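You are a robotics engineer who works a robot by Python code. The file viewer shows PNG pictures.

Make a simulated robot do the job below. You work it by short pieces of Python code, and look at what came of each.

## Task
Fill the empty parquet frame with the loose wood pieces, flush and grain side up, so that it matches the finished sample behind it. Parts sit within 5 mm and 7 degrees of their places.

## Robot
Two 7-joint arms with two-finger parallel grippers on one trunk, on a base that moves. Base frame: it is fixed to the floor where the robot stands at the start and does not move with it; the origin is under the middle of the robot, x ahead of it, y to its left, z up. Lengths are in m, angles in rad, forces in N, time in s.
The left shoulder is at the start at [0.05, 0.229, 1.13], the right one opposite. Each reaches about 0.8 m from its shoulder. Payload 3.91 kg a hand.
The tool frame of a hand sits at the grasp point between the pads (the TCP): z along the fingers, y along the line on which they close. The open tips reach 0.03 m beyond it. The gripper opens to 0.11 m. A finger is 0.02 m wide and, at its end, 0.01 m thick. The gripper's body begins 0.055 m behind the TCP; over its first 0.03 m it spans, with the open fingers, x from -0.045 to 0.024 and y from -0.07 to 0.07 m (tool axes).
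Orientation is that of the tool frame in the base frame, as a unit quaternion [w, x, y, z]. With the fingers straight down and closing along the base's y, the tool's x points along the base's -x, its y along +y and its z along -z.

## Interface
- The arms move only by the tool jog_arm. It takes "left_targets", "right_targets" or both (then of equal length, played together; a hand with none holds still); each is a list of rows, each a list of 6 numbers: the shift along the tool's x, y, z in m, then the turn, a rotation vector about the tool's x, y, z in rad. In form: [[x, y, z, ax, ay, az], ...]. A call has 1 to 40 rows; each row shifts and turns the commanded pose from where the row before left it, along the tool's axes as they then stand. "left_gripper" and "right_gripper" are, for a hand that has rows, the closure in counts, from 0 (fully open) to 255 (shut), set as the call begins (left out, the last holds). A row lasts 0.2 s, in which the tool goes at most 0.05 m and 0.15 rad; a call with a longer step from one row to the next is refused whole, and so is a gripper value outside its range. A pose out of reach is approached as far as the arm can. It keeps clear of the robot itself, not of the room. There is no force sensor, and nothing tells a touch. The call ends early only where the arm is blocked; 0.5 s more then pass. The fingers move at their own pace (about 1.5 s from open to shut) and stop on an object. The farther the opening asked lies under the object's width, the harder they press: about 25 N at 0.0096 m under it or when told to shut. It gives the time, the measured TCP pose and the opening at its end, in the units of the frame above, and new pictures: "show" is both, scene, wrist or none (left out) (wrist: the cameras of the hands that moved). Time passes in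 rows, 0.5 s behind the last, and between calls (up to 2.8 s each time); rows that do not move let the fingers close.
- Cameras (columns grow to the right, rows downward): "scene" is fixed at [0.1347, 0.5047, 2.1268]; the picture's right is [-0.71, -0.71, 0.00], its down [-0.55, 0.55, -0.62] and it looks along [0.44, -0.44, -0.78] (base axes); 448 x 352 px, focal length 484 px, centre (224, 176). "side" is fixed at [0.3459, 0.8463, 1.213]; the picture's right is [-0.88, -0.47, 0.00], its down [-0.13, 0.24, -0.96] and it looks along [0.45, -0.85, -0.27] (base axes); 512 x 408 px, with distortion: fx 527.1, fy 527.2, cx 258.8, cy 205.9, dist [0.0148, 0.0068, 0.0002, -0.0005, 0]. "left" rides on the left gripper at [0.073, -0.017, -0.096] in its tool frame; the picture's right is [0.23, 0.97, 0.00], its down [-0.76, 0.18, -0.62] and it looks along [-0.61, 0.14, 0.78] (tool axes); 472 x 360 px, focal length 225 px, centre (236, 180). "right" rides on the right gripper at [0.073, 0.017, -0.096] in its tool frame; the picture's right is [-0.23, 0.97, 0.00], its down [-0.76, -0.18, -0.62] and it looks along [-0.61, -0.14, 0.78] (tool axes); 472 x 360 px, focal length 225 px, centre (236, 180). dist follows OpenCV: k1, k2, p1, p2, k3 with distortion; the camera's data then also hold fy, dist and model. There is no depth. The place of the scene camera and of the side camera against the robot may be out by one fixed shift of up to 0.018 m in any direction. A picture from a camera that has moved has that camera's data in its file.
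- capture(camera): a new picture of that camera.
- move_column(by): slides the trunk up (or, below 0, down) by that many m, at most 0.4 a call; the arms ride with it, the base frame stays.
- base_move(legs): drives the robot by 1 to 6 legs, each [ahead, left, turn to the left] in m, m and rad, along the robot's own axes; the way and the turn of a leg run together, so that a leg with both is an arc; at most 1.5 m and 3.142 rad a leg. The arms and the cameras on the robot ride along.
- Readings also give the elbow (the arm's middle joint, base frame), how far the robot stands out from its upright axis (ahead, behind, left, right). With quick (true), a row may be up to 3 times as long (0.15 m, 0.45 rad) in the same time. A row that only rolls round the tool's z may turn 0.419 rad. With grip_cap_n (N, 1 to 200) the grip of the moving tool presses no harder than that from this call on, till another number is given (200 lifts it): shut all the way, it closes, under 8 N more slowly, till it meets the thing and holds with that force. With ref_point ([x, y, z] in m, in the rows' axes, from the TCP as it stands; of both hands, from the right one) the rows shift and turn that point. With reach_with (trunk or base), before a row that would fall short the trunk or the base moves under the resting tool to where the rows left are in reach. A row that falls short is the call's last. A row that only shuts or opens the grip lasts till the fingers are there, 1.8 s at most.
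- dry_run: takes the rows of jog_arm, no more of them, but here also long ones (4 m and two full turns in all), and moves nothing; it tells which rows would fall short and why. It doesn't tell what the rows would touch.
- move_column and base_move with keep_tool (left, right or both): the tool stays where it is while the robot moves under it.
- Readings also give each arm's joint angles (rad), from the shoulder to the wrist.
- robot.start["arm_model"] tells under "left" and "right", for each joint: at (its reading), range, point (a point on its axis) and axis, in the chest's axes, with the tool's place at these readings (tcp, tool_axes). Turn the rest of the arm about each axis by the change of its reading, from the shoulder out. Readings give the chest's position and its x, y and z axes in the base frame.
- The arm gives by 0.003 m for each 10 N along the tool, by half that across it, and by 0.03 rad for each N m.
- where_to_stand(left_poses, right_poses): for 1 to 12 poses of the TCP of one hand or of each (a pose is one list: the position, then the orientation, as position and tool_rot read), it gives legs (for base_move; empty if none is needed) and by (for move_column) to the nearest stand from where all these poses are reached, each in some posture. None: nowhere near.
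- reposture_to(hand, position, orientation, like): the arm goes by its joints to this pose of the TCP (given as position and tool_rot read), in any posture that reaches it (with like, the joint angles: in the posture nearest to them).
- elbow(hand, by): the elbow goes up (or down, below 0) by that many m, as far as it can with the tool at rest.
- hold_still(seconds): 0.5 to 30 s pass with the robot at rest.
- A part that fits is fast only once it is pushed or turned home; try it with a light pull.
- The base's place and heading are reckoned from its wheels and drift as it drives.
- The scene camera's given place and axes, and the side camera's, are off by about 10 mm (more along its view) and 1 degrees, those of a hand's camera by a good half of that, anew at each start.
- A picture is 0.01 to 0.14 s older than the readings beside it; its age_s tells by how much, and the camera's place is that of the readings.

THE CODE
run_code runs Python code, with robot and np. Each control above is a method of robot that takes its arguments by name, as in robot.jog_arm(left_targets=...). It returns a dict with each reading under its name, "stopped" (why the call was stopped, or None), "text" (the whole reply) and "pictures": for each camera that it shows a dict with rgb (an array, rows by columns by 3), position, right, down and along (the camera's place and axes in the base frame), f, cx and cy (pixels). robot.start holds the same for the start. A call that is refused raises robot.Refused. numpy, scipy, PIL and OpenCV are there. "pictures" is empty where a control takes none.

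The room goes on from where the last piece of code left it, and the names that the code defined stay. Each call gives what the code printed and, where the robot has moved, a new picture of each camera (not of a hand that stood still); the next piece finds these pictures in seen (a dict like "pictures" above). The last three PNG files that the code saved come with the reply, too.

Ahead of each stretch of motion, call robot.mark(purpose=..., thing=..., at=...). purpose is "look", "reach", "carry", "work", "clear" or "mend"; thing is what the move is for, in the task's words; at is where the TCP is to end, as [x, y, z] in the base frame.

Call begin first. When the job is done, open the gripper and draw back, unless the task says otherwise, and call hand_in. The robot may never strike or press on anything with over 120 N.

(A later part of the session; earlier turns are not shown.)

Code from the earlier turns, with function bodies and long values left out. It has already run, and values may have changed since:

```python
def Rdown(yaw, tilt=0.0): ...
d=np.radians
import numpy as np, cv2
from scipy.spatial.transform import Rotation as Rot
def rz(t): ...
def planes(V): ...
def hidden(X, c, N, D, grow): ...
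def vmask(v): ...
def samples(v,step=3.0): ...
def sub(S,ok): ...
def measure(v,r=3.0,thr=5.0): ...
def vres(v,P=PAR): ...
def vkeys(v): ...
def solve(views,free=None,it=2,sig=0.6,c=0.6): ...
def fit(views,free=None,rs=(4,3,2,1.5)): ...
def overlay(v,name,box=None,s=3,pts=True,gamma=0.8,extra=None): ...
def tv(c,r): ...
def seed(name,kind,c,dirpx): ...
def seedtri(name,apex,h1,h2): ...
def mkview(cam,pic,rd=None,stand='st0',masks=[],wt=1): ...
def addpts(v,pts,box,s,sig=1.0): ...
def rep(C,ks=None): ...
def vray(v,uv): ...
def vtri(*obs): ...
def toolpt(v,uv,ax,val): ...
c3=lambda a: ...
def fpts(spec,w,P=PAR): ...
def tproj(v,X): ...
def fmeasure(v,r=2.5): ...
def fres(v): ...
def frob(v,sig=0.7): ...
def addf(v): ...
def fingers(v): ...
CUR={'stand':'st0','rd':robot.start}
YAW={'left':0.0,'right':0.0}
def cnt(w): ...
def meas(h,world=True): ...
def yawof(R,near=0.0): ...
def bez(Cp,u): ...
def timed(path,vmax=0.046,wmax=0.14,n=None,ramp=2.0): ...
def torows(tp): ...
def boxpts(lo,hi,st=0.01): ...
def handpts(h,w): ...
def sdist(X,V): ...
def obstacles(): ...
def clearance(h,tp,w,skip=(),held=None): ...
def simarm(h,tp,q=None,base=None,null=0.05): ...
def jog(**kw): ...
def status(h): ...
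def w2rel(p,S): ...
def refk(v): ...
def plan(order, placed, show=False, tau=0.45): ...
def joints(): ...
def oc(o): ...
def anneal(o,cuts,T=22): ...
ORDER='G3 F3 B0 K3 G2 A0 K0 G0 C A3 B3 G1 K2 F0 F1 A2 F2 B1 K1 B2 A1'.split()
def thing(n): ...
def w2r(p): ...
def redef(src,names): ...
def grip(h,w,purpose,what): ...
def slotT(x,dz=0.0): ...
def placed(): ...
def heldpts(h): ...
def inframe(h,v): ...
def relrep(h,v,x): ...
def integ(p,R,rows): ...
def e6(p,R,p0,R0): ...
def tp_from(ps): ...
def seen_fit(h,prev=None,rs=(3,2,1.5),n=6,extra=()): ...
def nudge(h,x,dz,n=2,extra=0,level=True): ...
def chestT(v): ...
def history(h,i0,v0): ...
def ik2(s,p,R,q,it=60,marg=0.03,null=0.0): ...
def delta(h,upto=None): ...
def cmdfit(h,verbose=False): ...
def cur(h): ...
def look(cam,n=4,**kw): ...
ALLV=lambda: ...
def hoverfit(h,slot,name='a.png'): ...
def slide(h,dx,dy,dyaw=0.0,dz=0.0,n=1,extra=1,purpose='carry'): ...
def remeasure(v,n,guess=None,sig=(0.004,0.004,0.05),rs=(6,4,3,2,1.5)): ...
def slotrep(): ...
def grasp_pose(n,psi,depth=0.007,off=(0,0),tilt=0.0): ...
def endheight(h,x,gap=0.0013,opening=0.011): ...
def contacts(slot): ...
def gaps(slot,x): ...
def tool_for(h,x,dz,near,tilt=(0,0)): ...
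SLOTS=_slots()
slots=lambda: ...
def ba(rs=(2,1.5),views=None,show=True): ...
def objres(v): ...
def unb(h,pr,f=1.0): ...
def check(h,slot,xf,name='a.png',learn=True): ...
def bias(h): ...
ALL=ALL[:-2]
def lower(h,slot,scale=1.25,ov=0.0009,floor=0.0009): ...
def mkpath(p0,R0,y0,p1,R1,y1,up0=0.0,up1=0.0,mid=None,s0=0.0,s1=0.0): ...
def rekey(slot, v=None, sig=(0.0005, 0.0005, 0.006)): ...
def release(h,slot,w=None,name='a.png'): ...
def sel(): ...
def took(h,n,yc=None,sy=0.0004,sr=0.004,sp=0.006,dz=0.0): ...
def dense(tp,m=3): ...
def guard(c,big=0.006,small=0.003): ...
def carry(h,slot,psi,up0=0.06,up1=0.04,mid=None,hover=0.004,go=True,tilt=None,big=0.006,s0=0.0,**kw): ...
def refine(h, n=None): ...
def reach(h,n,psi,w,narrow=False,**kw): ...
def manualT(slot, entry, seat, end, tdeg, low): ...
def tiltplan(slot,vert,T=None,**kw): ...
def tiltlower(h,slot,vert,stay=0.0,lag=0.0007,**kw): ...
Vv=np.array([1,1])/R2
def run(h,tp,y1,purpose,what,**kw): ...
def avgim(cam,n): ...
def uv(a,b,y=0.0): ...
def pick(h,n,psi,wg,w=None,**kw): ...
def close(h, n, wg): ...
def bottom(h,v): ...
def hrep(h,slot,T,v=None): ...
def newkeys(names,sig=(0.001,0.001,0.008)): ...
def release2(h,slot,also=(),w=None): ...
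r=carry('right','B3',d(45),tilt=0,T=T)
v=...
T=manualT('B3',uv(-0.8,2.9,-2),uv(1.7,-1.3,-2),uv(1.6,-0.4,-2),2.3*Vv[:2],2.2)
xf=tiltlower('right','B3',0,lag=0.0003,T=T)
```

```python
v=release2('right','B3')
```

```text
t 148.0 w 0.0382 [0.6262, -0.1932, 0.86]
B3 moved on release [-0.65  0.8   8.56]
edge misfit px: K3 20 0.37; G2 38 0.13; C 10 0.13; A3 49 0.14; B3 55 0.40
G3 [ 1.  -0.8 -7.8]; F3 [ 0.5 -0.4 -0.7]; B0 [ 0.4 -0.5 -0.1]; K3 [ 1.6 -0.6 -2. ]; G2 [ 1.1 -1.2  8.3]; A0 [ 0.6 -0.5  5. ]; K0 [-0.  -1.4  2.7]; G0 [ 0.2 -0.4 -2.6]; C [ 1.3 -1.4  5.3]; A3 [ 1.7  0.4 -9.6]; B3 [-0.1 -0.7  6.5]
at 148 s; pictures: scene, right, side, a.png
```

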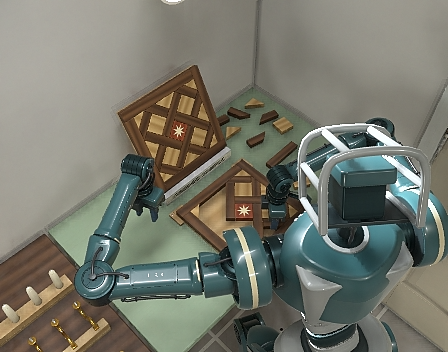

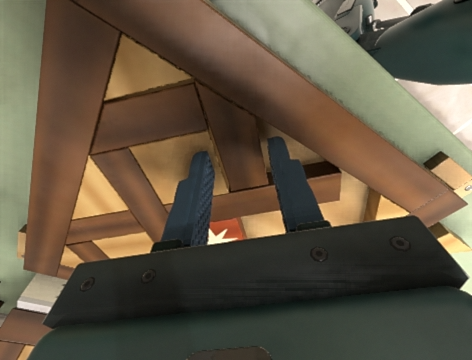

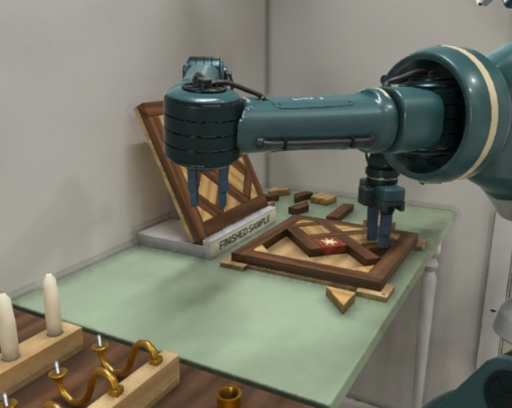

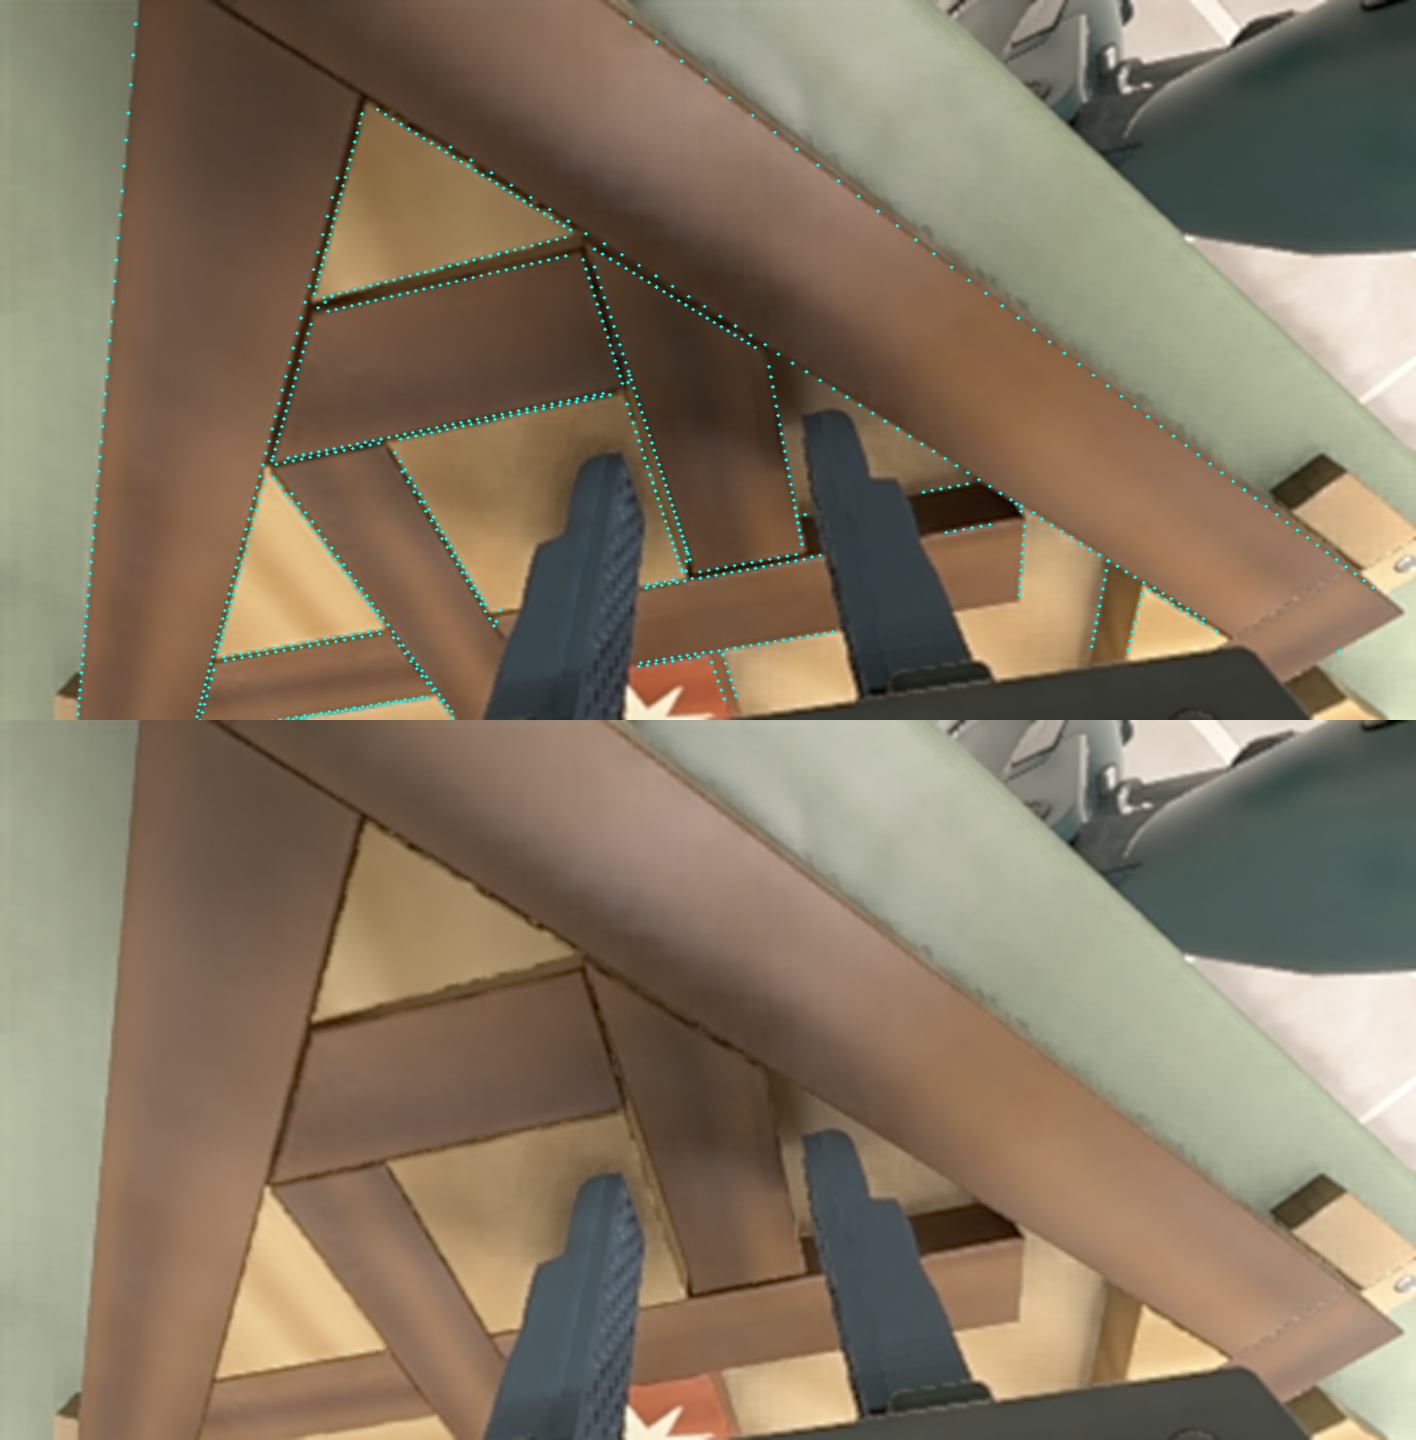

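```python
v=pick('right','L4',d(91),0.020,w=0.046)
out,_=plan(ORDER,placed(),'G1'); print({k:round(float(out[k][2]),2) for k in out}); xi,xf,cl=out['G1']; print(np.round((xi-SLOTS['G1'][1])*1000,1),gaps('G1',xi),gaps('G1',xf))
print([(c['o'],np.round(c['n'],2).tolist(),np.round(c['r']).tolist()) for c in contacts('G1')])
```

```text
yaw [44.5601 91.0612] {'L4': (0.0084, 23)}
11 rows; err [-0.1  0.3  0.1] [-4.2 -1.5 -2.4] w 0.0463 q [1.438, 0.152, -1.695, 0.812, 1.571, -1.375, -1.463] el [0.4987, -0.4532, 1.088] cz 1.1351
off grasp (tool axes) [-0.4  0.3  0.7] [1.8 3.3 0.1] res 0.25
piece refit [-0.4  0.1 -5.3]
t 151.4 w 0.0284 [0.795, -0.4378, 0.8439]
in hand [ 0.     -0.      0.0247  0.     -0.0043  0.0028] from [ 0.0003 -0.      0.0249] +- [0.0001 0.0001 0.0003 0.004  0.0042 0.0019]
res 0.17
G1 end [-0.08 -1.09  0.21] slide [-0.32 -1.79  0.88] clear 1.18
{'G1': 1.18, 'K2': 2.15, 'F0': 1.88, 'F1': 1.97, 'A2': 1.58, 'F2': 0.81, 'B1': 1.39, 'K1': 1.38, 'B2': 1.45, 'A1': 1.25}
[  0.2   0.7 -16.8] {'C': [3.4, 4.6], 'G0': [1.5, 1.9], 'G2': [2.1, 1.4], 'w1': [1.2, 1.2]} {'C': [2.0, 2.0], 'G0': [0.8, 0.6], 'G2': [0.3, 0.2], 'w1': [2.1, 2.1]}
[('C', [0.71, -0.71], [0.0, -22.0]), ('C', [0.71, -0.71], [-39.0, -61.0]), ('G0', [0.71, -0.71], [21.0, -1.0]), ('G0', [0.71, -0.71], [1.0, -21.0]), ('G2', [-0.71, -0.71], [-60.0, -40.0]), ('G2', [-0.71, -0.71], [-40.0, -60.0]), ('w1', [0.0, 1.0], [40.0, 60.0]), ('w1', [0.0, 1.0], [40.0, 60.0])]
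at 151 s; pictures: scene, right, side, b.png
```

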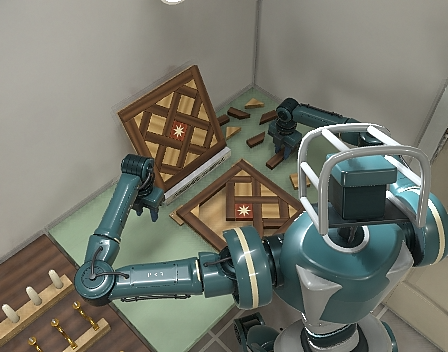

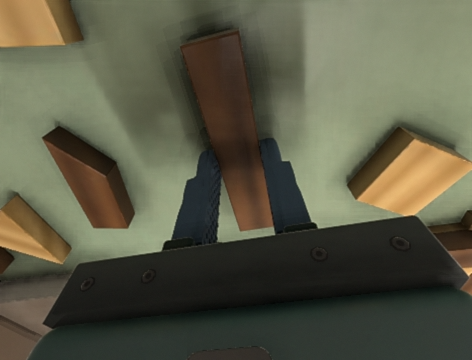

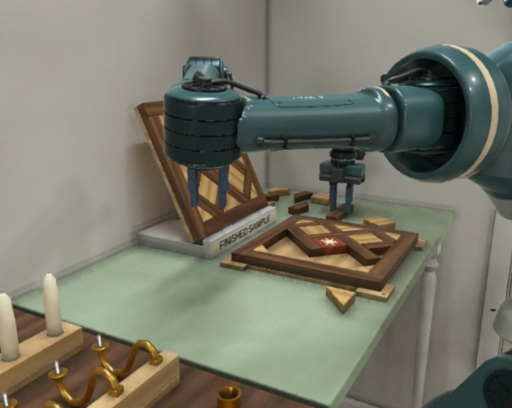

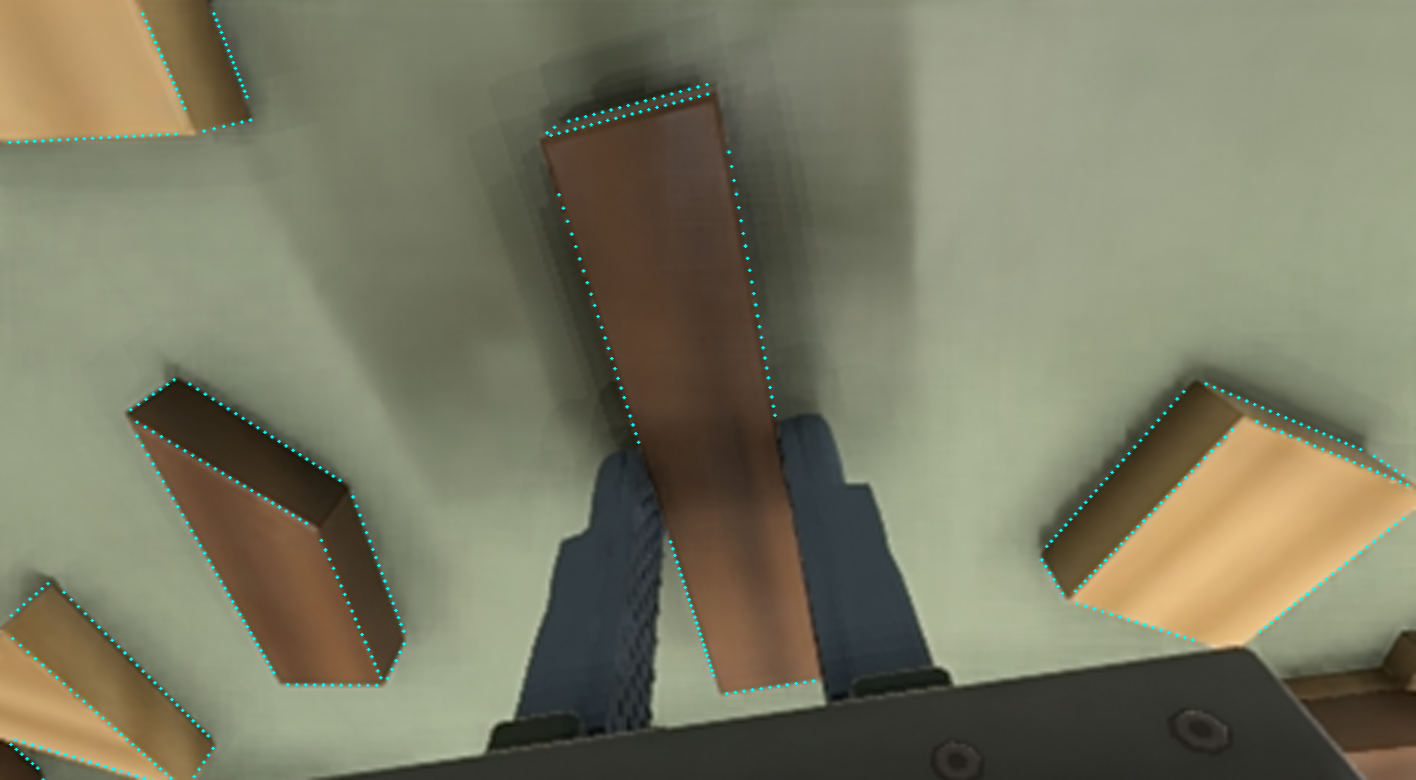

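```python
T=manualT('G1',uv(-1.5,2.0,0),uv(0.6,-0.6,0),uv(0.7,-0.6,0),1.5*Vv[:2],2.3)
r=carry('right','G1',d(45),tilt=0,T=T,go=False); print(np.round(r[0][::2],3))
r=carry('right','G1',d(45),tilt=0,T=T)
if r is not None and not r['stopped']:
    v=hoverfit('right','G1'); refine('right'); hrep('right','G1',T); objres(v)
```

```text
corner heights [ 1.4  1.4 -2.3 -2.3]
   x1 {'C': [4.3, 4.6], 'G0': [2.9, 2.9], 'G2': [3.2, 3.0], 'w1': [-1.3, -1.3]}
   x2 {'C': [2.2, 2.5], 'G0': [0.8, 0.8], 'G2': [0.6, 0.4], 'w1': [2.1, 2.1]}
   xf {'C': [2.1, 2.4], 'G0': [0.7, 0.7], 'G2': [0.6, 0.4], 'w1': [2.1, 2.1]}
yaw [91.0612 45.083 ] {'L2': (0.0098, 33), 'ST': (0.0098, 33), 'L1': (0.0109, 33), 'frame1': (0.0131, 33), 'frame3': (0.0198, 7)}
[[ 0.794 -0.436  0.844]
 [ 0.792 -0.428  0.877]
 [ 0.776 -0.352  0.9  ]
 [ 0.758 -0.272  0.907]
 [ 0.74  -0.192  0.909]
 [ 0.723 -0.114  0.902]
 [ 0.719 -0.096  0.877]]
yaw [91.0612 45.083 ] {'L2': (0.0098, 33), 'ST': (0.0098, 33), 'L1': (0.0109, 33), 'frame1': (0.0131, 33), 'frame3': (0.0198, 7)}
12 rows; err [ 0.9 -0.2  1.6] [ 1.9 -7.   3.6] w 0.0284 q [1.538, -0.234, -1.747, 1.36, 1.564, -1.377, 0.267] el [0.5551, -0.3478, 1.1203] cz 1.1324
in hand [ 0.     -0.      0.025  -0.0003 -0.0086  0.0023] res held 0.12 rest 0.20
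[[-0.3 -0.1  0.2  0.8 -6.   2.4]]
G3 [ 0.9 -0.9 -8. ]; F3 [ 0.5 -0.4 -0.7]; B0 [ 0.4 -0.5 -0.1]; K3 [ 1.6 -0.6 -2. ]; G2 [ 1.1 -1.3  6. ]; A0 [ 0.6 -0.5  4.9]; K0 [-0.  -1.4  2.6]; G0 [ 0.2 -0.4 -1.1]; C [ 1.3 -1.5  4.9]; A3 [ 1.7  0.4 -9.6]; B3 [-0.1 -0.7  6.5]
bottom off entry [-0.03 -0.01  3.27] U,V [-0.01 -0.02] corner heights [3.7 3.8 8.9 8.8] {'C': [4.3, 4.4], 'G0': [3.0, 2.8], 'G2': [3.1, 3.0], 'w1': [-1.4, -1.4]}
edge misfit px: G2 37 0.50; K0 14 0.30; G0 59 0.10; C 14 0.63
at 154 s; pictures: scene, right, side, a.png
```

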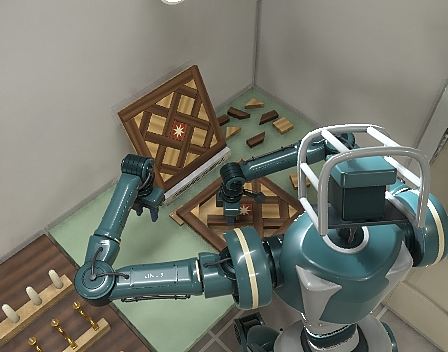

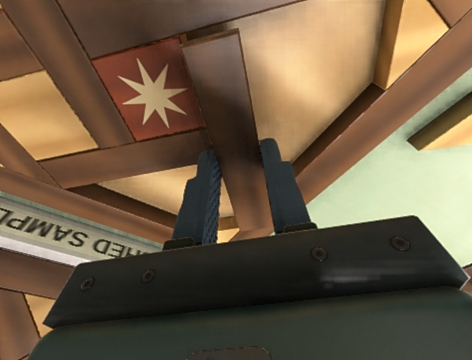

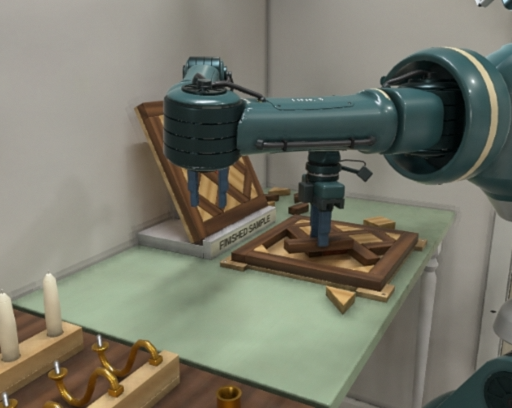

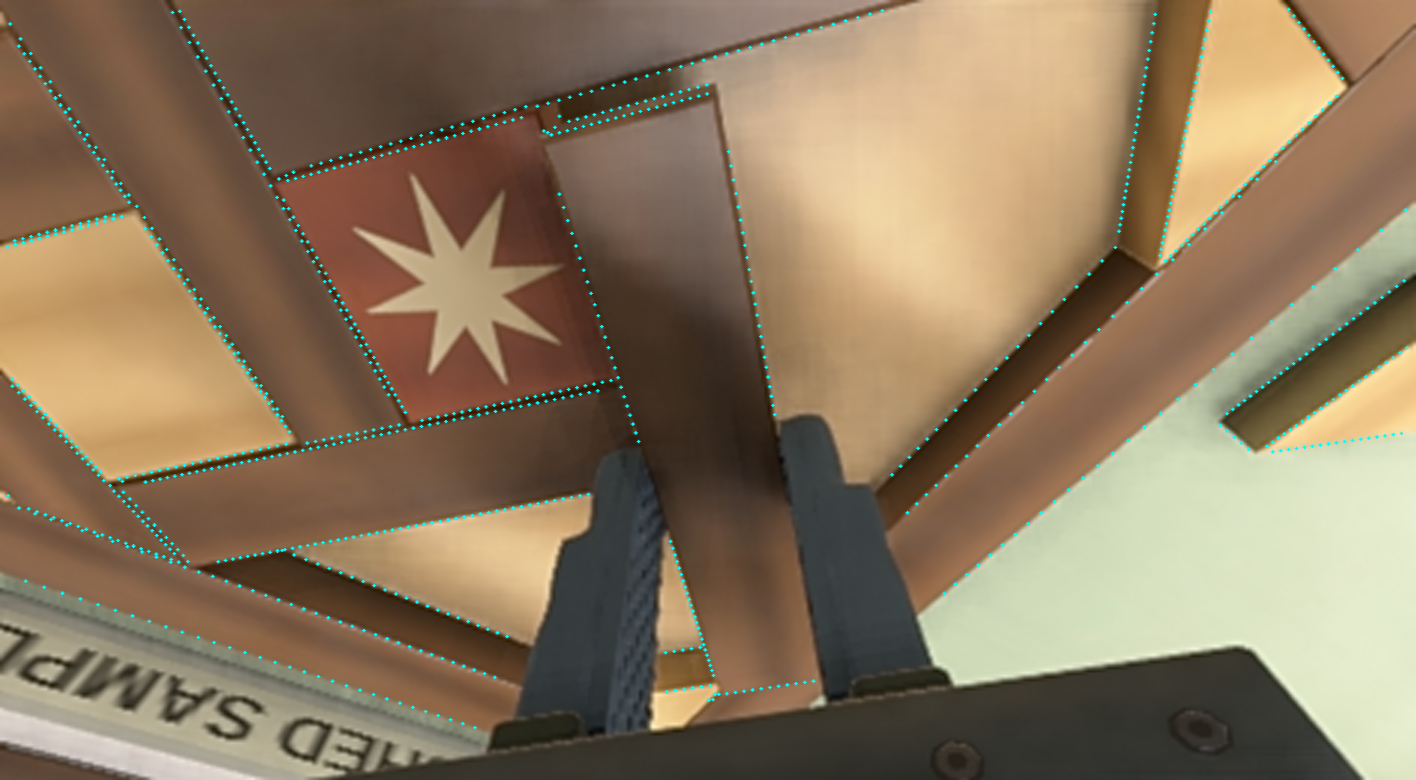

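```python
xf=tiltlower('right','G1',0,lag=0.0003,T=T); e=check('right','G1',xf)
```

```text
end height 0.0080
10 rows; err [ 0.7 -0.6 -0. ] [-0.7 -6.   4.2] w 0.0284 q [1.506, -0.251, -1.773, 1.316, 1.555, -1.382, 0.244] el [0.5531, -0.3428, 1.1068] cz 1.1324
res held 0.14 rest 0.24
piece off target mm/mrad [ 0.61 -0.75  1.31] above floor 7.14 tilt [-5.3 -0.6]
[[ 0.4 -0.7 -0.7  0.9 -4.9  1.5]]
{'C': [1.1, 1.3], 'G0': [-0.2, -0.3], 'G2': [0.5, 0.3], 'w1': [2.8, 2.8]}
at 156 s; pictures: scene, right, side, a.png
```

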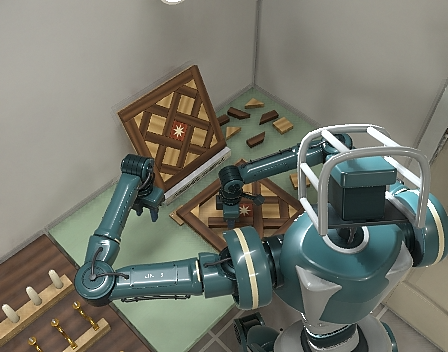

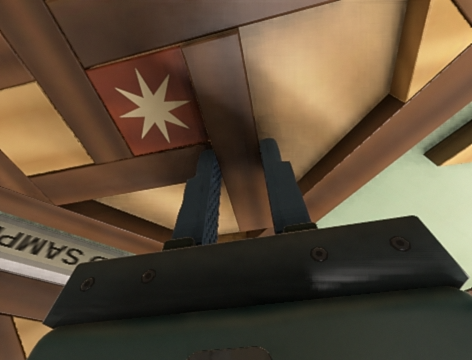

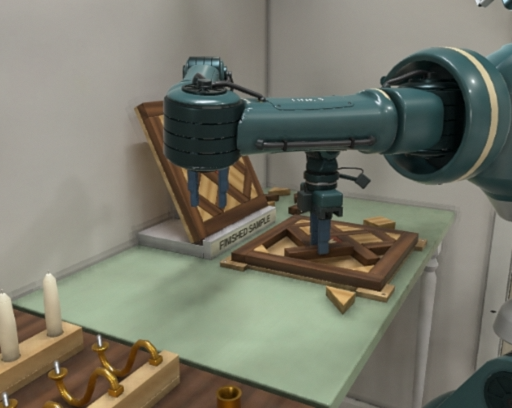

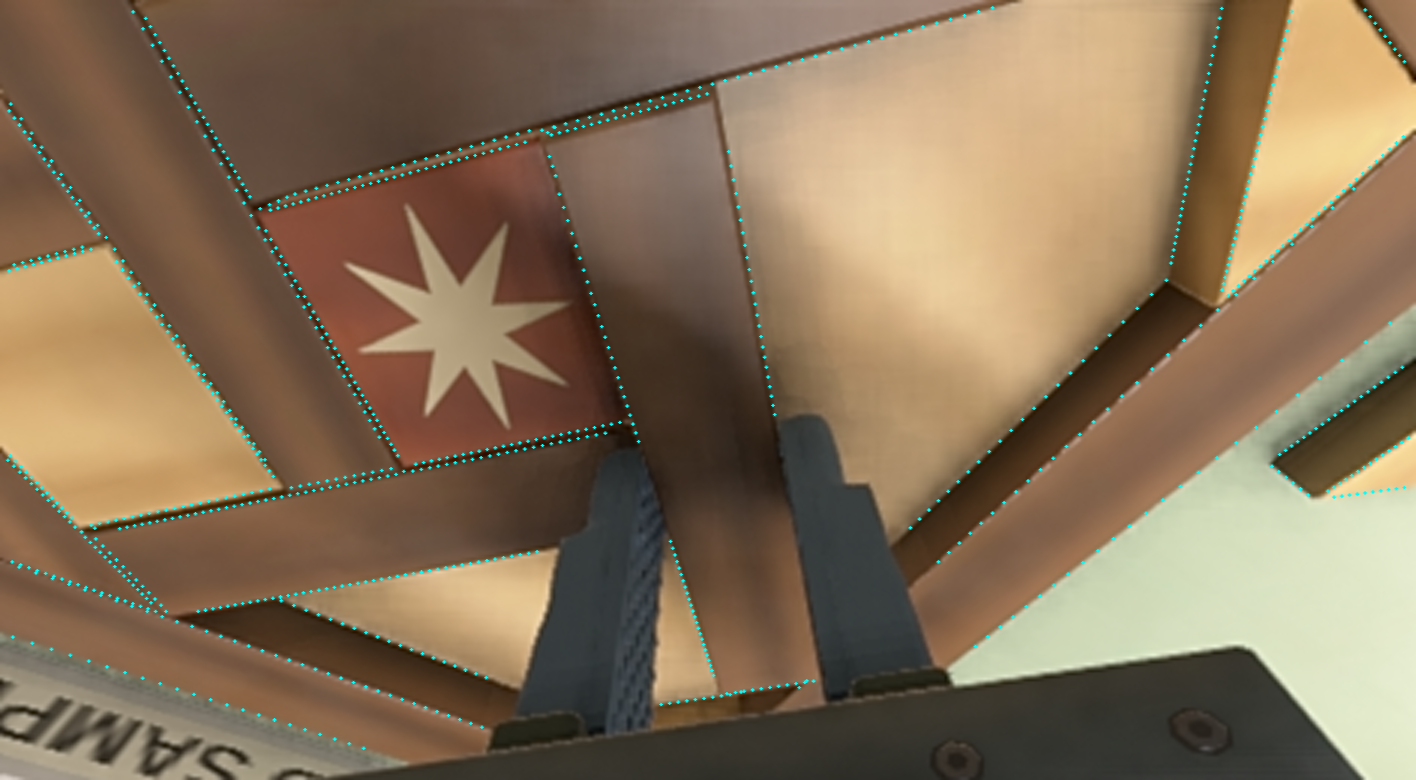

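```python
v=release2('right','G1')
```

```text
t 157.0 w 0.0388 [0.7215, -0.1006, 0.8606]
G1 moved on release [0.23 0.2  0.31]
edge misfit px: G2 34 0.21; K0 22 0.28; G0 65 0.11; C 39 0.17; G1 67 0.07
G3 [ 0.9 -0.9 -8. ]; F3 [ 0.5 -0.4 -0.7]; B0 [ 0.4 -0.5 -0.1]; K3 [ 1.6 -0.6 -2. ]; G2 [ 1.1 -1.6  7. ]; A0 [ 0.6 -0.5  4.9]; K0 [-0.  -1.4  2.6]; G0 [ 0.2 -0.4 -0.3]; C [ 1.  -1.9  3.9]; A3 [ 1.7  0.4 -9.6]; B3 [-0.1 -0.7  6.5]; G1 [ 0.9 -1.5  1.6]
at 157 s; pictures: scene, right, side, a.png
```

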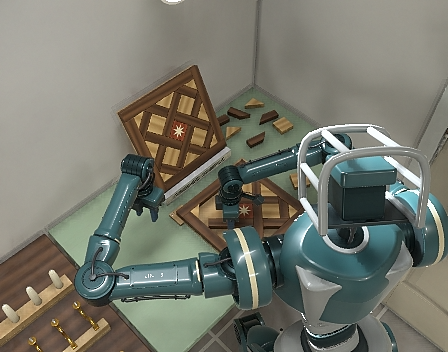

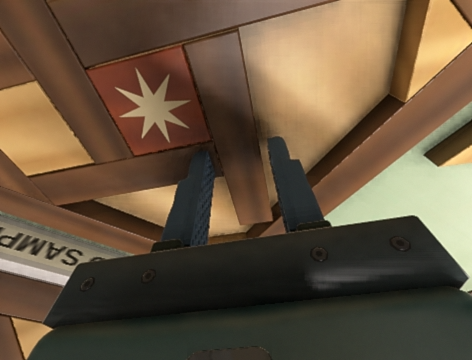

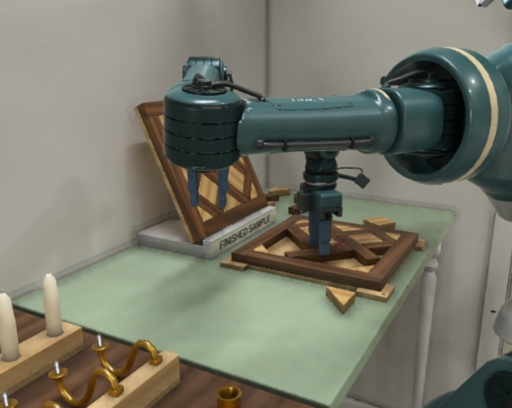

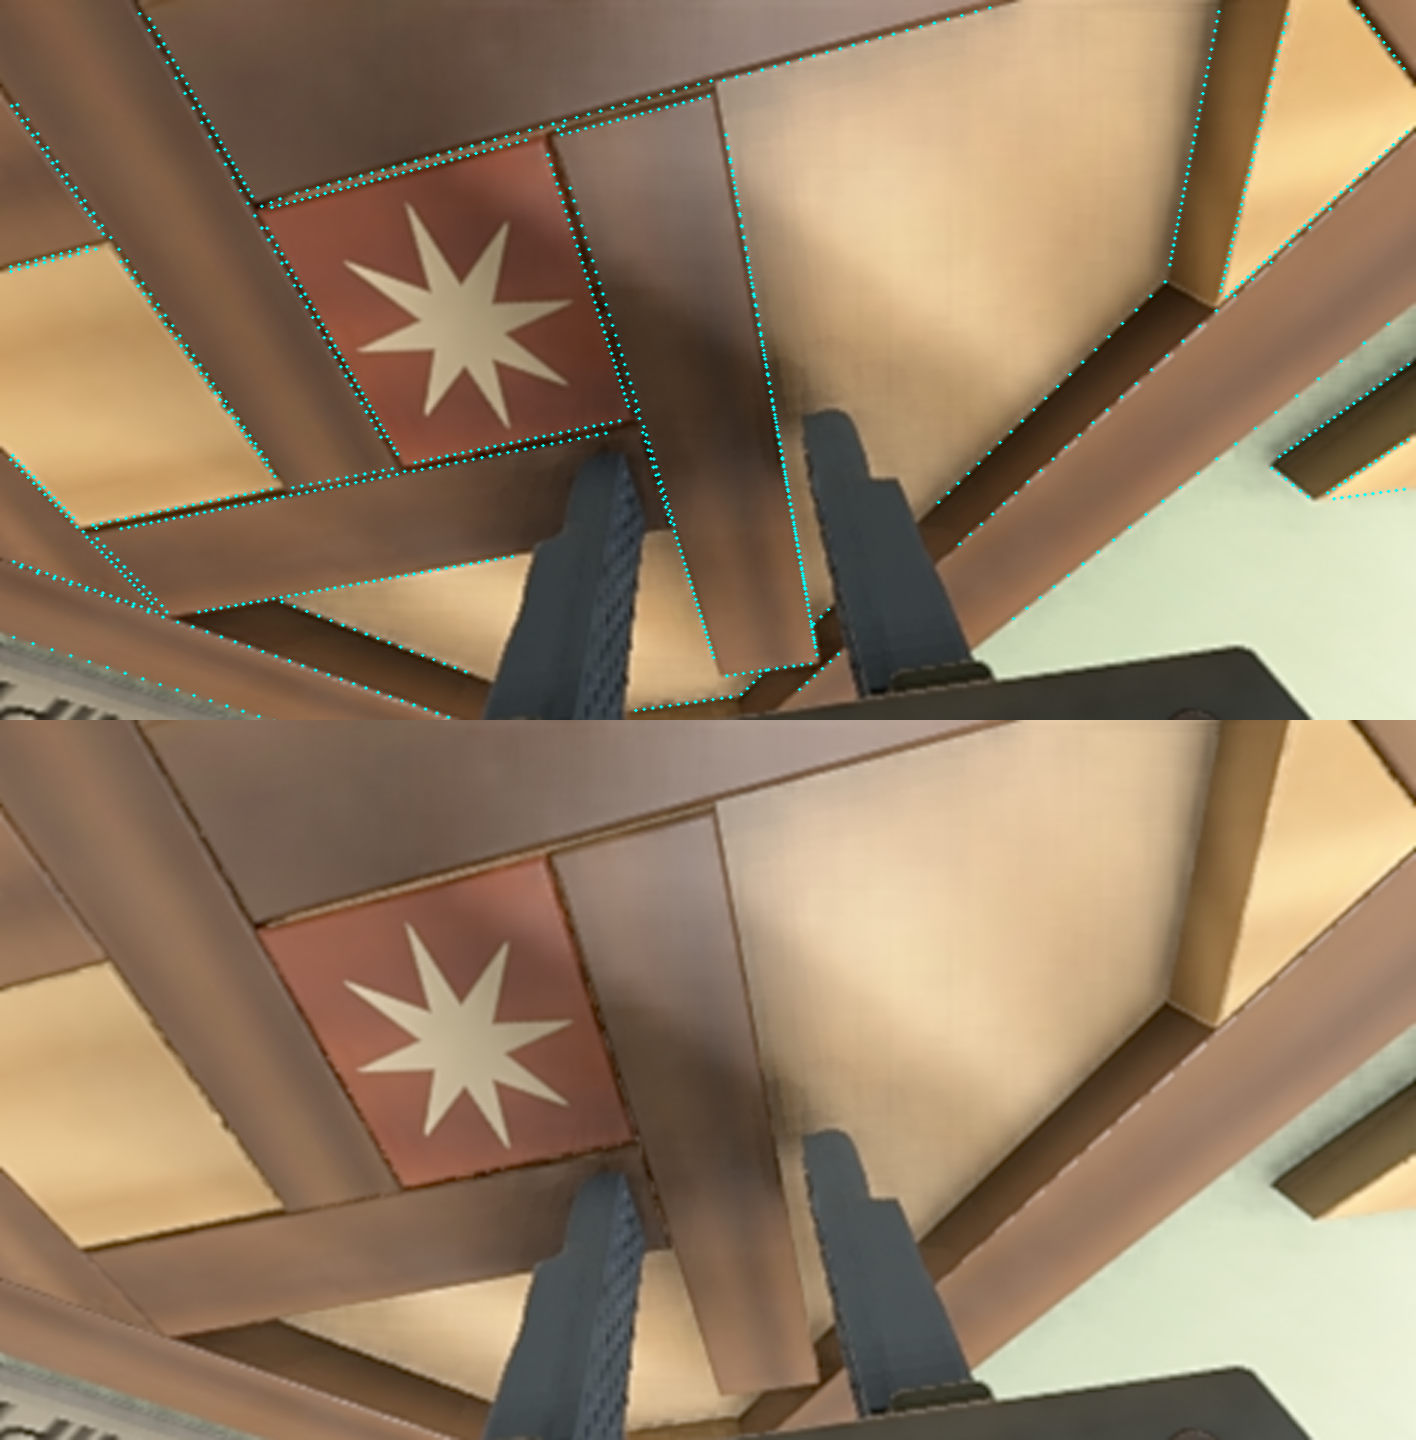

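```python
v=pick('right','Q4',d(58),0.046,w=0.072)
out,_=plan(ORDER,placed(),'K2'); print({k:round(float(out[k][2]),2) for k in out}); xi,xf,cl=out['K2']; print(np.round((xi-SLOTS['K2'][1])*1000,1),gaps('K2',xi),gaps('K2',xf))
for ps in(135,-45):
    tp=carry('right','K2',d(ps),go=False); print(len(tp[0]),np.round(simarm('right',tp)[-1],2))
```

```text
yaw [45.083  57.7059] {'Q4': (0.0083, 23)}
11 rows; err [-0.4 -1.2  1.5] [2.5 3.7 0.9] w 0.0725 q [1.517, 0.508, -1.81, 1.593, 1.518, -1.311, -0.452] el [0.4224, -0.5311, 1.1154] cz 1.1357
off grasp (tool axes) [ 0.9 -0.2 -1.3] [-4.3  1.6 -0.9] res 0.27
piece refit [ 0.1  0.2 -6.8]
t 160.4 w 0.0543 [0.6765, -0.3937, 0.8458]
in hand [-0.0011 -0.0001  0.0271 -0.0011 -0.0034  0.0017] from [-0.001   0.      0.0269] +- [0.0002 0.0001 0.0003 0.0037 0.0041 0.0028]
res 0.18
K2 end [ 0.33 -2.04 -0.  ] slide [-0.35 -2.22 -0.07] clear 2.14
{'K2': 2.14, 'F0': 1.8, 'F1': 2.13, 'A2': 1.66, 'F2': 0.75, 'B1': 1.41, 'K1': 1.15, 'B2': 1.69, 'A1': 1.13}
[0.7 0.2 1.6] {'G1': [2.4, 2.4], 'G2': [2.1, 2.4]} {'G1': [1.0, 1.1], 'G2': [0.3, 0.7]}
K2 end [ 0.33 -2.04 -0.  ] slide [-0.35 -2.22 -0.07] clear 2.14
yaw [ 57.7059 135.1322] {'L2': (0.0097, 39), 'L4': (0.0097, 39), 'frame3': (0.0175, 7)}
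15 [ 1.51 -0.15 -1.74  1.62  1.5  -1.42 -1.12  0.    0.54 -0.37  1.11]
K2 end [ 0.33 -2.04 -0.  ] slide [-0.35 -2.22 -0.07] clear 2.14
yaw [ 57.7059 -44.8678] {'L2': (0.0097, 48), 'L4': (0.0097, 48), 'frame3': (0.0176, 8)}
18 [ 1.5  -0.15 -1.73  1.62  1.5  -1.42  2.02  0.    0.54 -0.37  1.11]
at 160 s; pictures: scene, right, side, b.png
```

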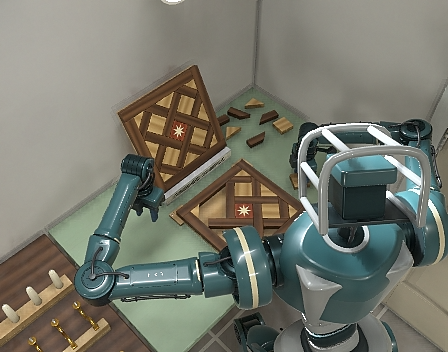

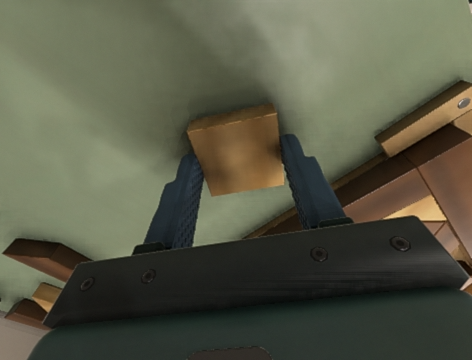

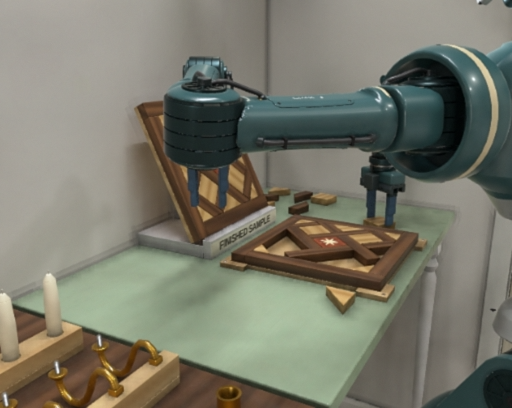

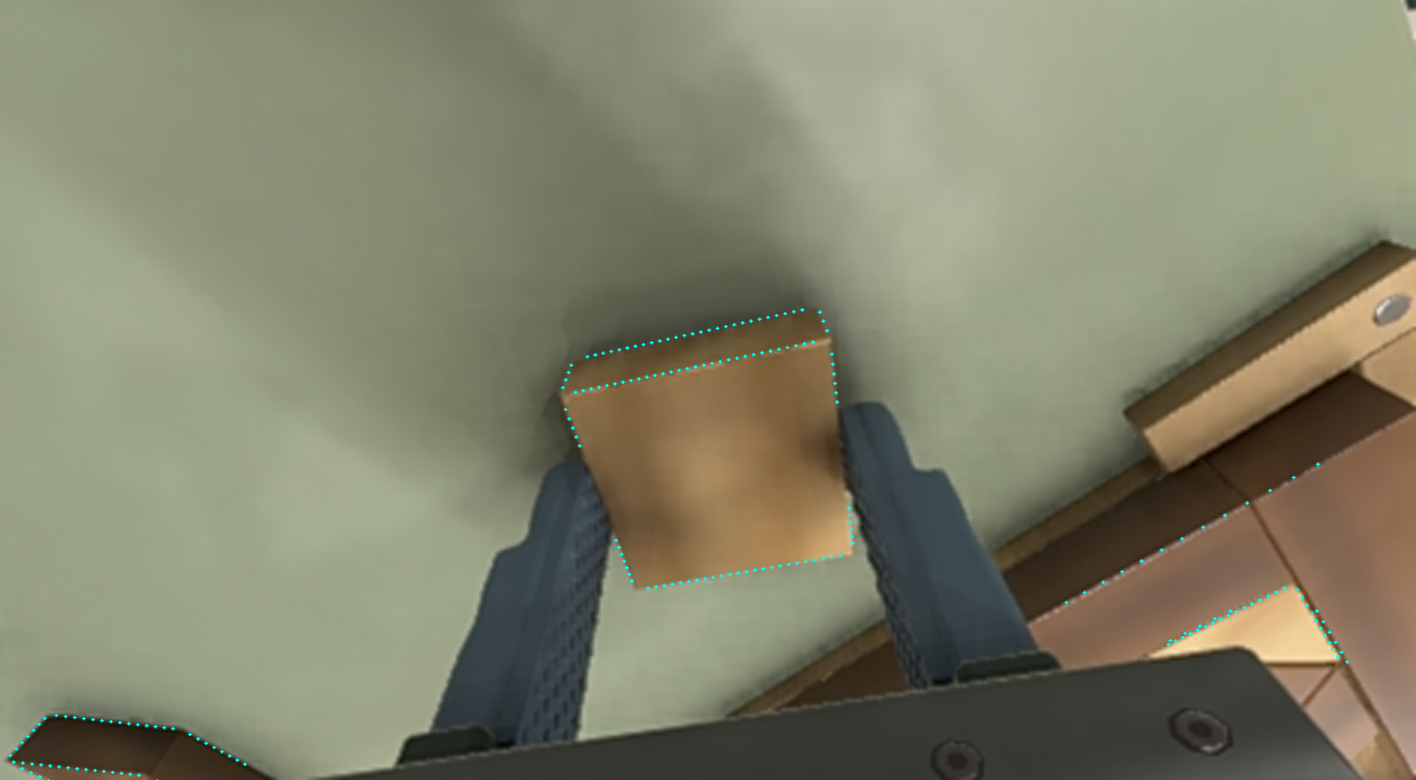

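```python
def dry_to(h,poses):
    p,R=meas(h); rows=[]
    for p1,R1,y,y0 in poses:
        n=max(1,int(np.ceil(abs(y-y0)/1.0))); dv=R1@rz(y0-y).T@R.T if False else None
        for s in range(1,n+1):
            pp=p+(p1-p)/(n-s+1); RR=rz((y0-y)*(1-s/n))@R1
            rows.append([float(x) for x in np.r_[R.T@(pp-p),Rot.from_matrix(R.T@RR).as_rotvec()]]); p,R=pp,RR
    return robot.dry_run(**{h+'_targets':rows})['text']
y0=YAW['right']; P=lambda x,y,z,a,b:(np.array([x,y,z]),Rdown(d(a)),d(a),d(b))
print(dry_to('right',[P(0.658,-0.098,0.87,-45,58),P(0.611,0.052,0.89,-47,-45),P(0.611,0.052,0.844,-47,-47),P(0.617,-0.159,0.87,90,-47)]))
print(dry_to('right',[P(0.658,-0.098,0.87,135,58),P(0.611,0.052,0.89,133,135),P(0.611,0.052,0.844,133,133),P(0.821,-0.159,0.87,90,133)]))
AM=robot.start['arm_model']['right']; print([j['range'] for j in (AM['joints'] if 'joints' in AM else AM)] if not isinstance(AM,dict) or 'joints' in AM else AM)
print(CUR['rd']['text'] if 'text' in CUR['rd'] else CUR['rd'].keys())
```

```text
right hand would fall short: row 3, 4, 5 (row 3: joint 2 at its end (1 is at the shoulder); short by 0.052 m and 0.0 rad; another posture of the arm reaches the last pose; with reach_with the robot looks for a place from which the rows are in reach)
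right hand would fall short: row 3, 4, 5 (row 3: joint 2 at its end (1 is at the shoulder); short by 0.05 m and 0.0 rad; another posture of the arm reaches the last pose; with reach_with the robot looks for a place from which the rows are in reach)
{'at': [1.9415, 0.19809, 1.27688, 1.89438, 1.15698, 1.64899, 0.97843], 'range': [[-1.15192, 2.96706], [-0.40143, 2.56563], [-2.56563, 2.56563], [0.03491, 2.51327], [-2.86234, 2.86234], [-2.00713, 2.00713], [-3.00197, 3.00197]], 'point': [[0.05, -0.1646, 0.0], [0.05, -0.229, 0.0], [0.135, -0.2473, 0.033], [0.3277, -0.3088, 0.1142], [0.2898, -0.3979, 0.1297], [0.1762, -0.5666, 0.1457], [0.1762, -0.5666, 0.0907]], 'axis': [[0.0, -1.0, 0.0], [0.3623, 0.0, -0.9321], [0.9138, -0.1969, 0.3552], [0.2936, -0.284, -0.9128], [-0.5566, -0.8271, 0.0783], [0.8296, -0.5583, 0.0], [0.0, -0.0001, -1.0]], 'slides': [False, False, False, False, False, False, False], 'tcp': [0.1762, -0.5666, -0.0443], 'tool_axes': [[-1.0, -0.0001, 0.0], [-0.0001, 1.0, -0.0001], [0.0, -0.0001, -1.0]]}
time_s: 160.4
left_position: [0.8463, 0.1128, 0.99]
left_tool_rot: [0.001, 0.82, -0.572, -0.001]
left_width: 0.0386
left_joint angles: [1.51, 1.497, -1.356, 2.011, -1.506, 1.712, -0.159]
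left_elbow: [0.6825, 0.3609, 1.1374]
right_position: [0.6765, -0.3937, 0.8458]
right_tool_rot: [-0.002, -0.482, 0.876, 0.001]
right_width: 0.0543
right_joint angles: [1.518, 0.508, -1.81, 1.595, 1.518, -1.311, -0.45]
right_elbow: [0.4224, -0.5311, 1.1154]
right joints allow a turn about the tool's z of: [3.491, -2.443]
trunk travel left (down, up): [-0.352, 0.151]
robot x, y, heading: [0.3259, -0.049, -0.545]
stands out: [0.535, 0.295, 0.598, 0.43]
chest position: [0.3268, -0.0501, 1.1357]
chest axes: [[0.8558, -0.5173, 0.0001], [0.5173, 0.8558, 0.0], [-0.0001, 0.0001, 1.0]]
at 160 s; pictures: scene, side
```

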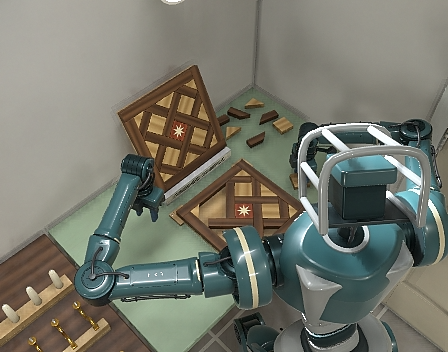

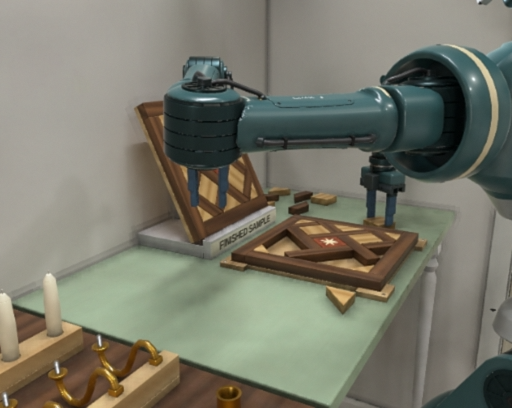

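```python
r=carry('right','K2',d(-45))
if r is not None and not r['stopped']:
    v=hoverfit('right','K2'); refine('right'); out,_=plan(ORDER,placed(),'K2'); xi,xf,cl=out['K2']; relrep('right',v,xf+(xi-xf)*1.25); print(gaps('K2',inframe('right',v)[0])); objres(v)
```

```text
K2 end [ 0.33 -2.04 -0.  ] slide [-0.35 -2.22 -0.07] clear 2.14
yaw [ 57.7059 -44.8678] {'L2': (0.0097, 48), 'L4': (0.0097, 48), 'frame3': (0.0176, 8)}
17 rows; err [ 0.2  0.2 -2.3] [ 2.3 -2.2 -0.8] w 0.0543 q [1.574, -0.155, -1.78, 1.627, 1.567, -1.354, 2.025] el [0.5473, -0.3692, 1.13] cz 1.1299
in hand [-0.0012 -0.0002  0.0271 -0.0008 -0.0046  0.0022] res held 0.18 rest 0.24
[[ 0.4  0.1 -0.7  5.  -1.6 -1.3]]
G3 [ 0.9 -0.9 -8. ]; F3 [ 0.5 -0.4 -0.7]; B0 [ 0.4 -0.5 -0.1]; K3 [ 1.6 -0.6 -1.8]; G2 [ 1.1 -1.6  8.3]; A0 [ 0.6 -0.5  4.9]; K0 [-0.  -1.4  2.6]; G0 [ 0.2 -0.5 -0.5]; C [ 1.1 -1.9  4. ]; A3 [ 1.8  0.4 -9.4]; B3 [-0.1 -0.8 11.8]; G1 [ 0.9 -1.5  1.7]
K2 end [ 0.33 -2.04 -0.  ] slide [-0.35 -2.2  -0.08] clear 2.12
piece off target mm/mrad [ 0.5   0.14 -2.29] above floor 21.20 tilt [-2.3 -4.1]
{'G1': [2.4, 2.5], 'G2': [3.0, 3.4]}
edge misfit px: G2 35 0.11; B3 25 0.46; G1 58 0.11
at 164 s; pictures: scene, right, side, a.png
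```

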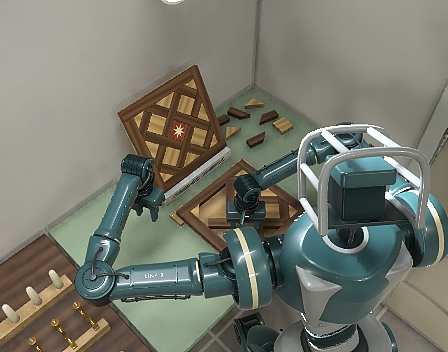

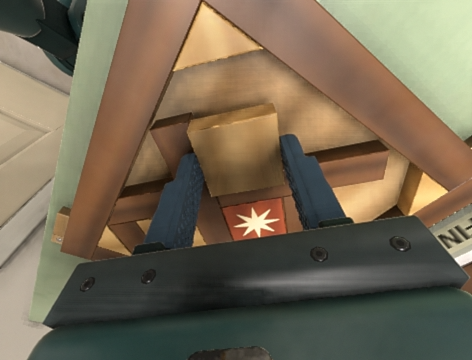

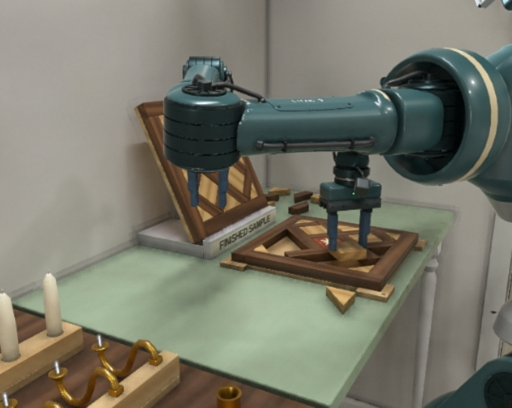

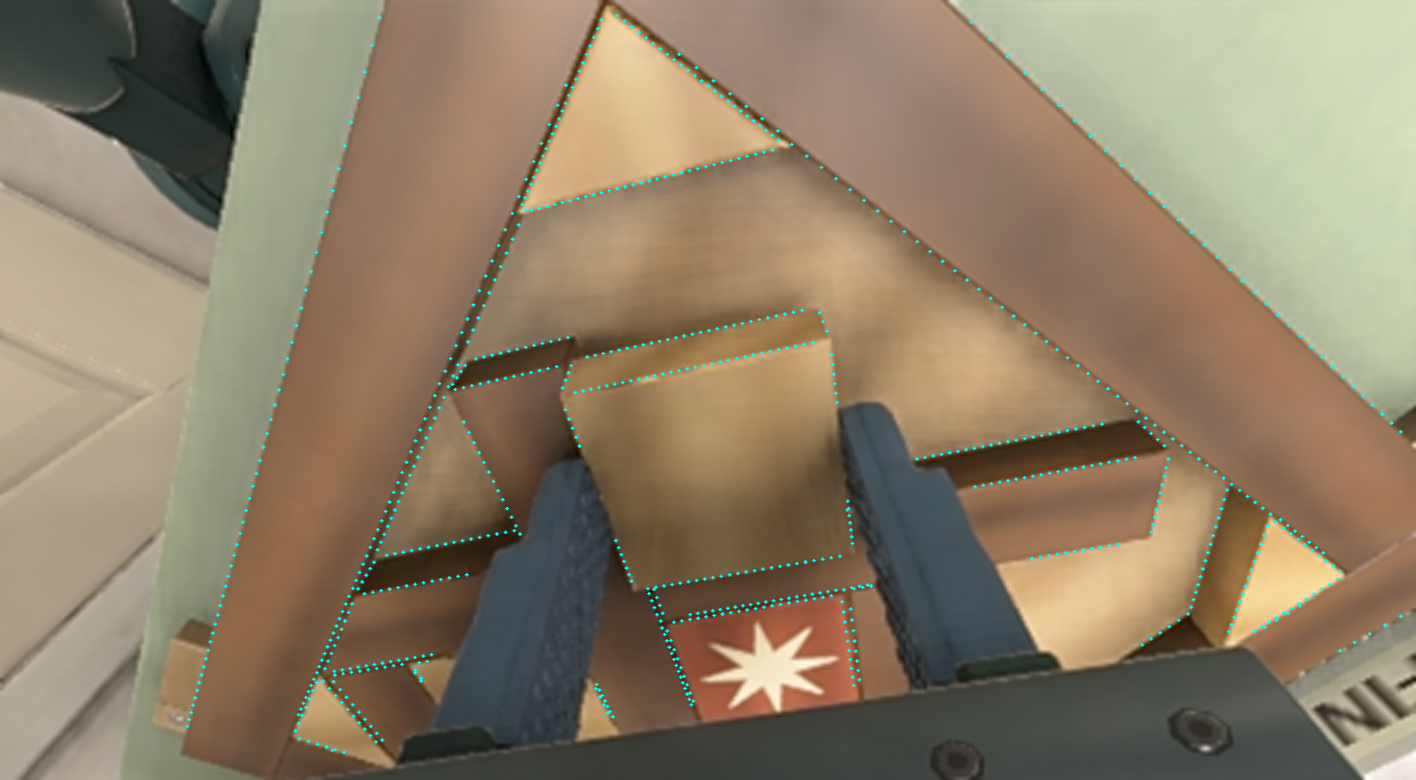

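```python
xf=lower('right','K2',scale=1.25,ov=-0.0003); e=check('right','K2',xf,name=None)
if np.abs(e[:2]).max()<0.0012 and abs(inframe('right',ALL[-1])[1]-0.0065)<0.002: v=release2('right','K2')
```

```text
K2 end [ 0.33 -2.04 -0.  ] slide [-0.35 -2.2  -0.08] clear 2.12
end height 0.0058 gaps entry {'G1': [2.8, 2.7], 'G2': [2.6, 2.9]} end {'G1': [1.1, 1.1], 'G2': [0.3, 0.7]}
6 rows; err [ 1.2  0.3 -0. ] [ 1.4 -2.9  2.5] w 0.0543 q [1.55, -0.155, -1.806, 1.62, 1.541, -1.335, 2.019] el [0.5497, -0.3693, 1.1176] cz 1.1299
res held 0.21 rest 0.28
piece off target mm/mrad [0.55 0.5  3.84] above floor 6.57 tilt [-2.7 -2.9]
[[ 0.4  0.1  0.2  2.7 -2.4  3.7]]
{'G1': [1.1, 1.0], 'G2': [1.1, 1.4]}
t 166.0 w 0.0646 [0.6605, -0.0998, 0.8605]
K2 moved on release [0.19 0.3  2.75]
edge misfit px: G2 43 0.10; B3 23 0.55; G1 62 0.13; K2 104 0.22
G3 [ 0.9 -0.9 -8. ]; F3 [ 0.5 -0.4 -0.7]; B0 [ 0.4 -0.5 -0.1]; K3 [ 1.6 -0.6 -1.8]; G2 [ 1.2 -1.8  8.6]; A0 [ 0.6 -0.5  4.9]; K0 [-0.  -1.4  2.6]; G0 [ 0.2 -0.5 -0.5]; C [ 1.1 -1.9  4. ]; A3 [ 1.8  0.4 -9.4]; B3 [-0.1 -0.8 11.8]; G1 [ 1.3 -1.8  7.4]; K2 [ 1.1 -1.2  6.6]
at 166 s; pictures: scene, right, side, a.png
```

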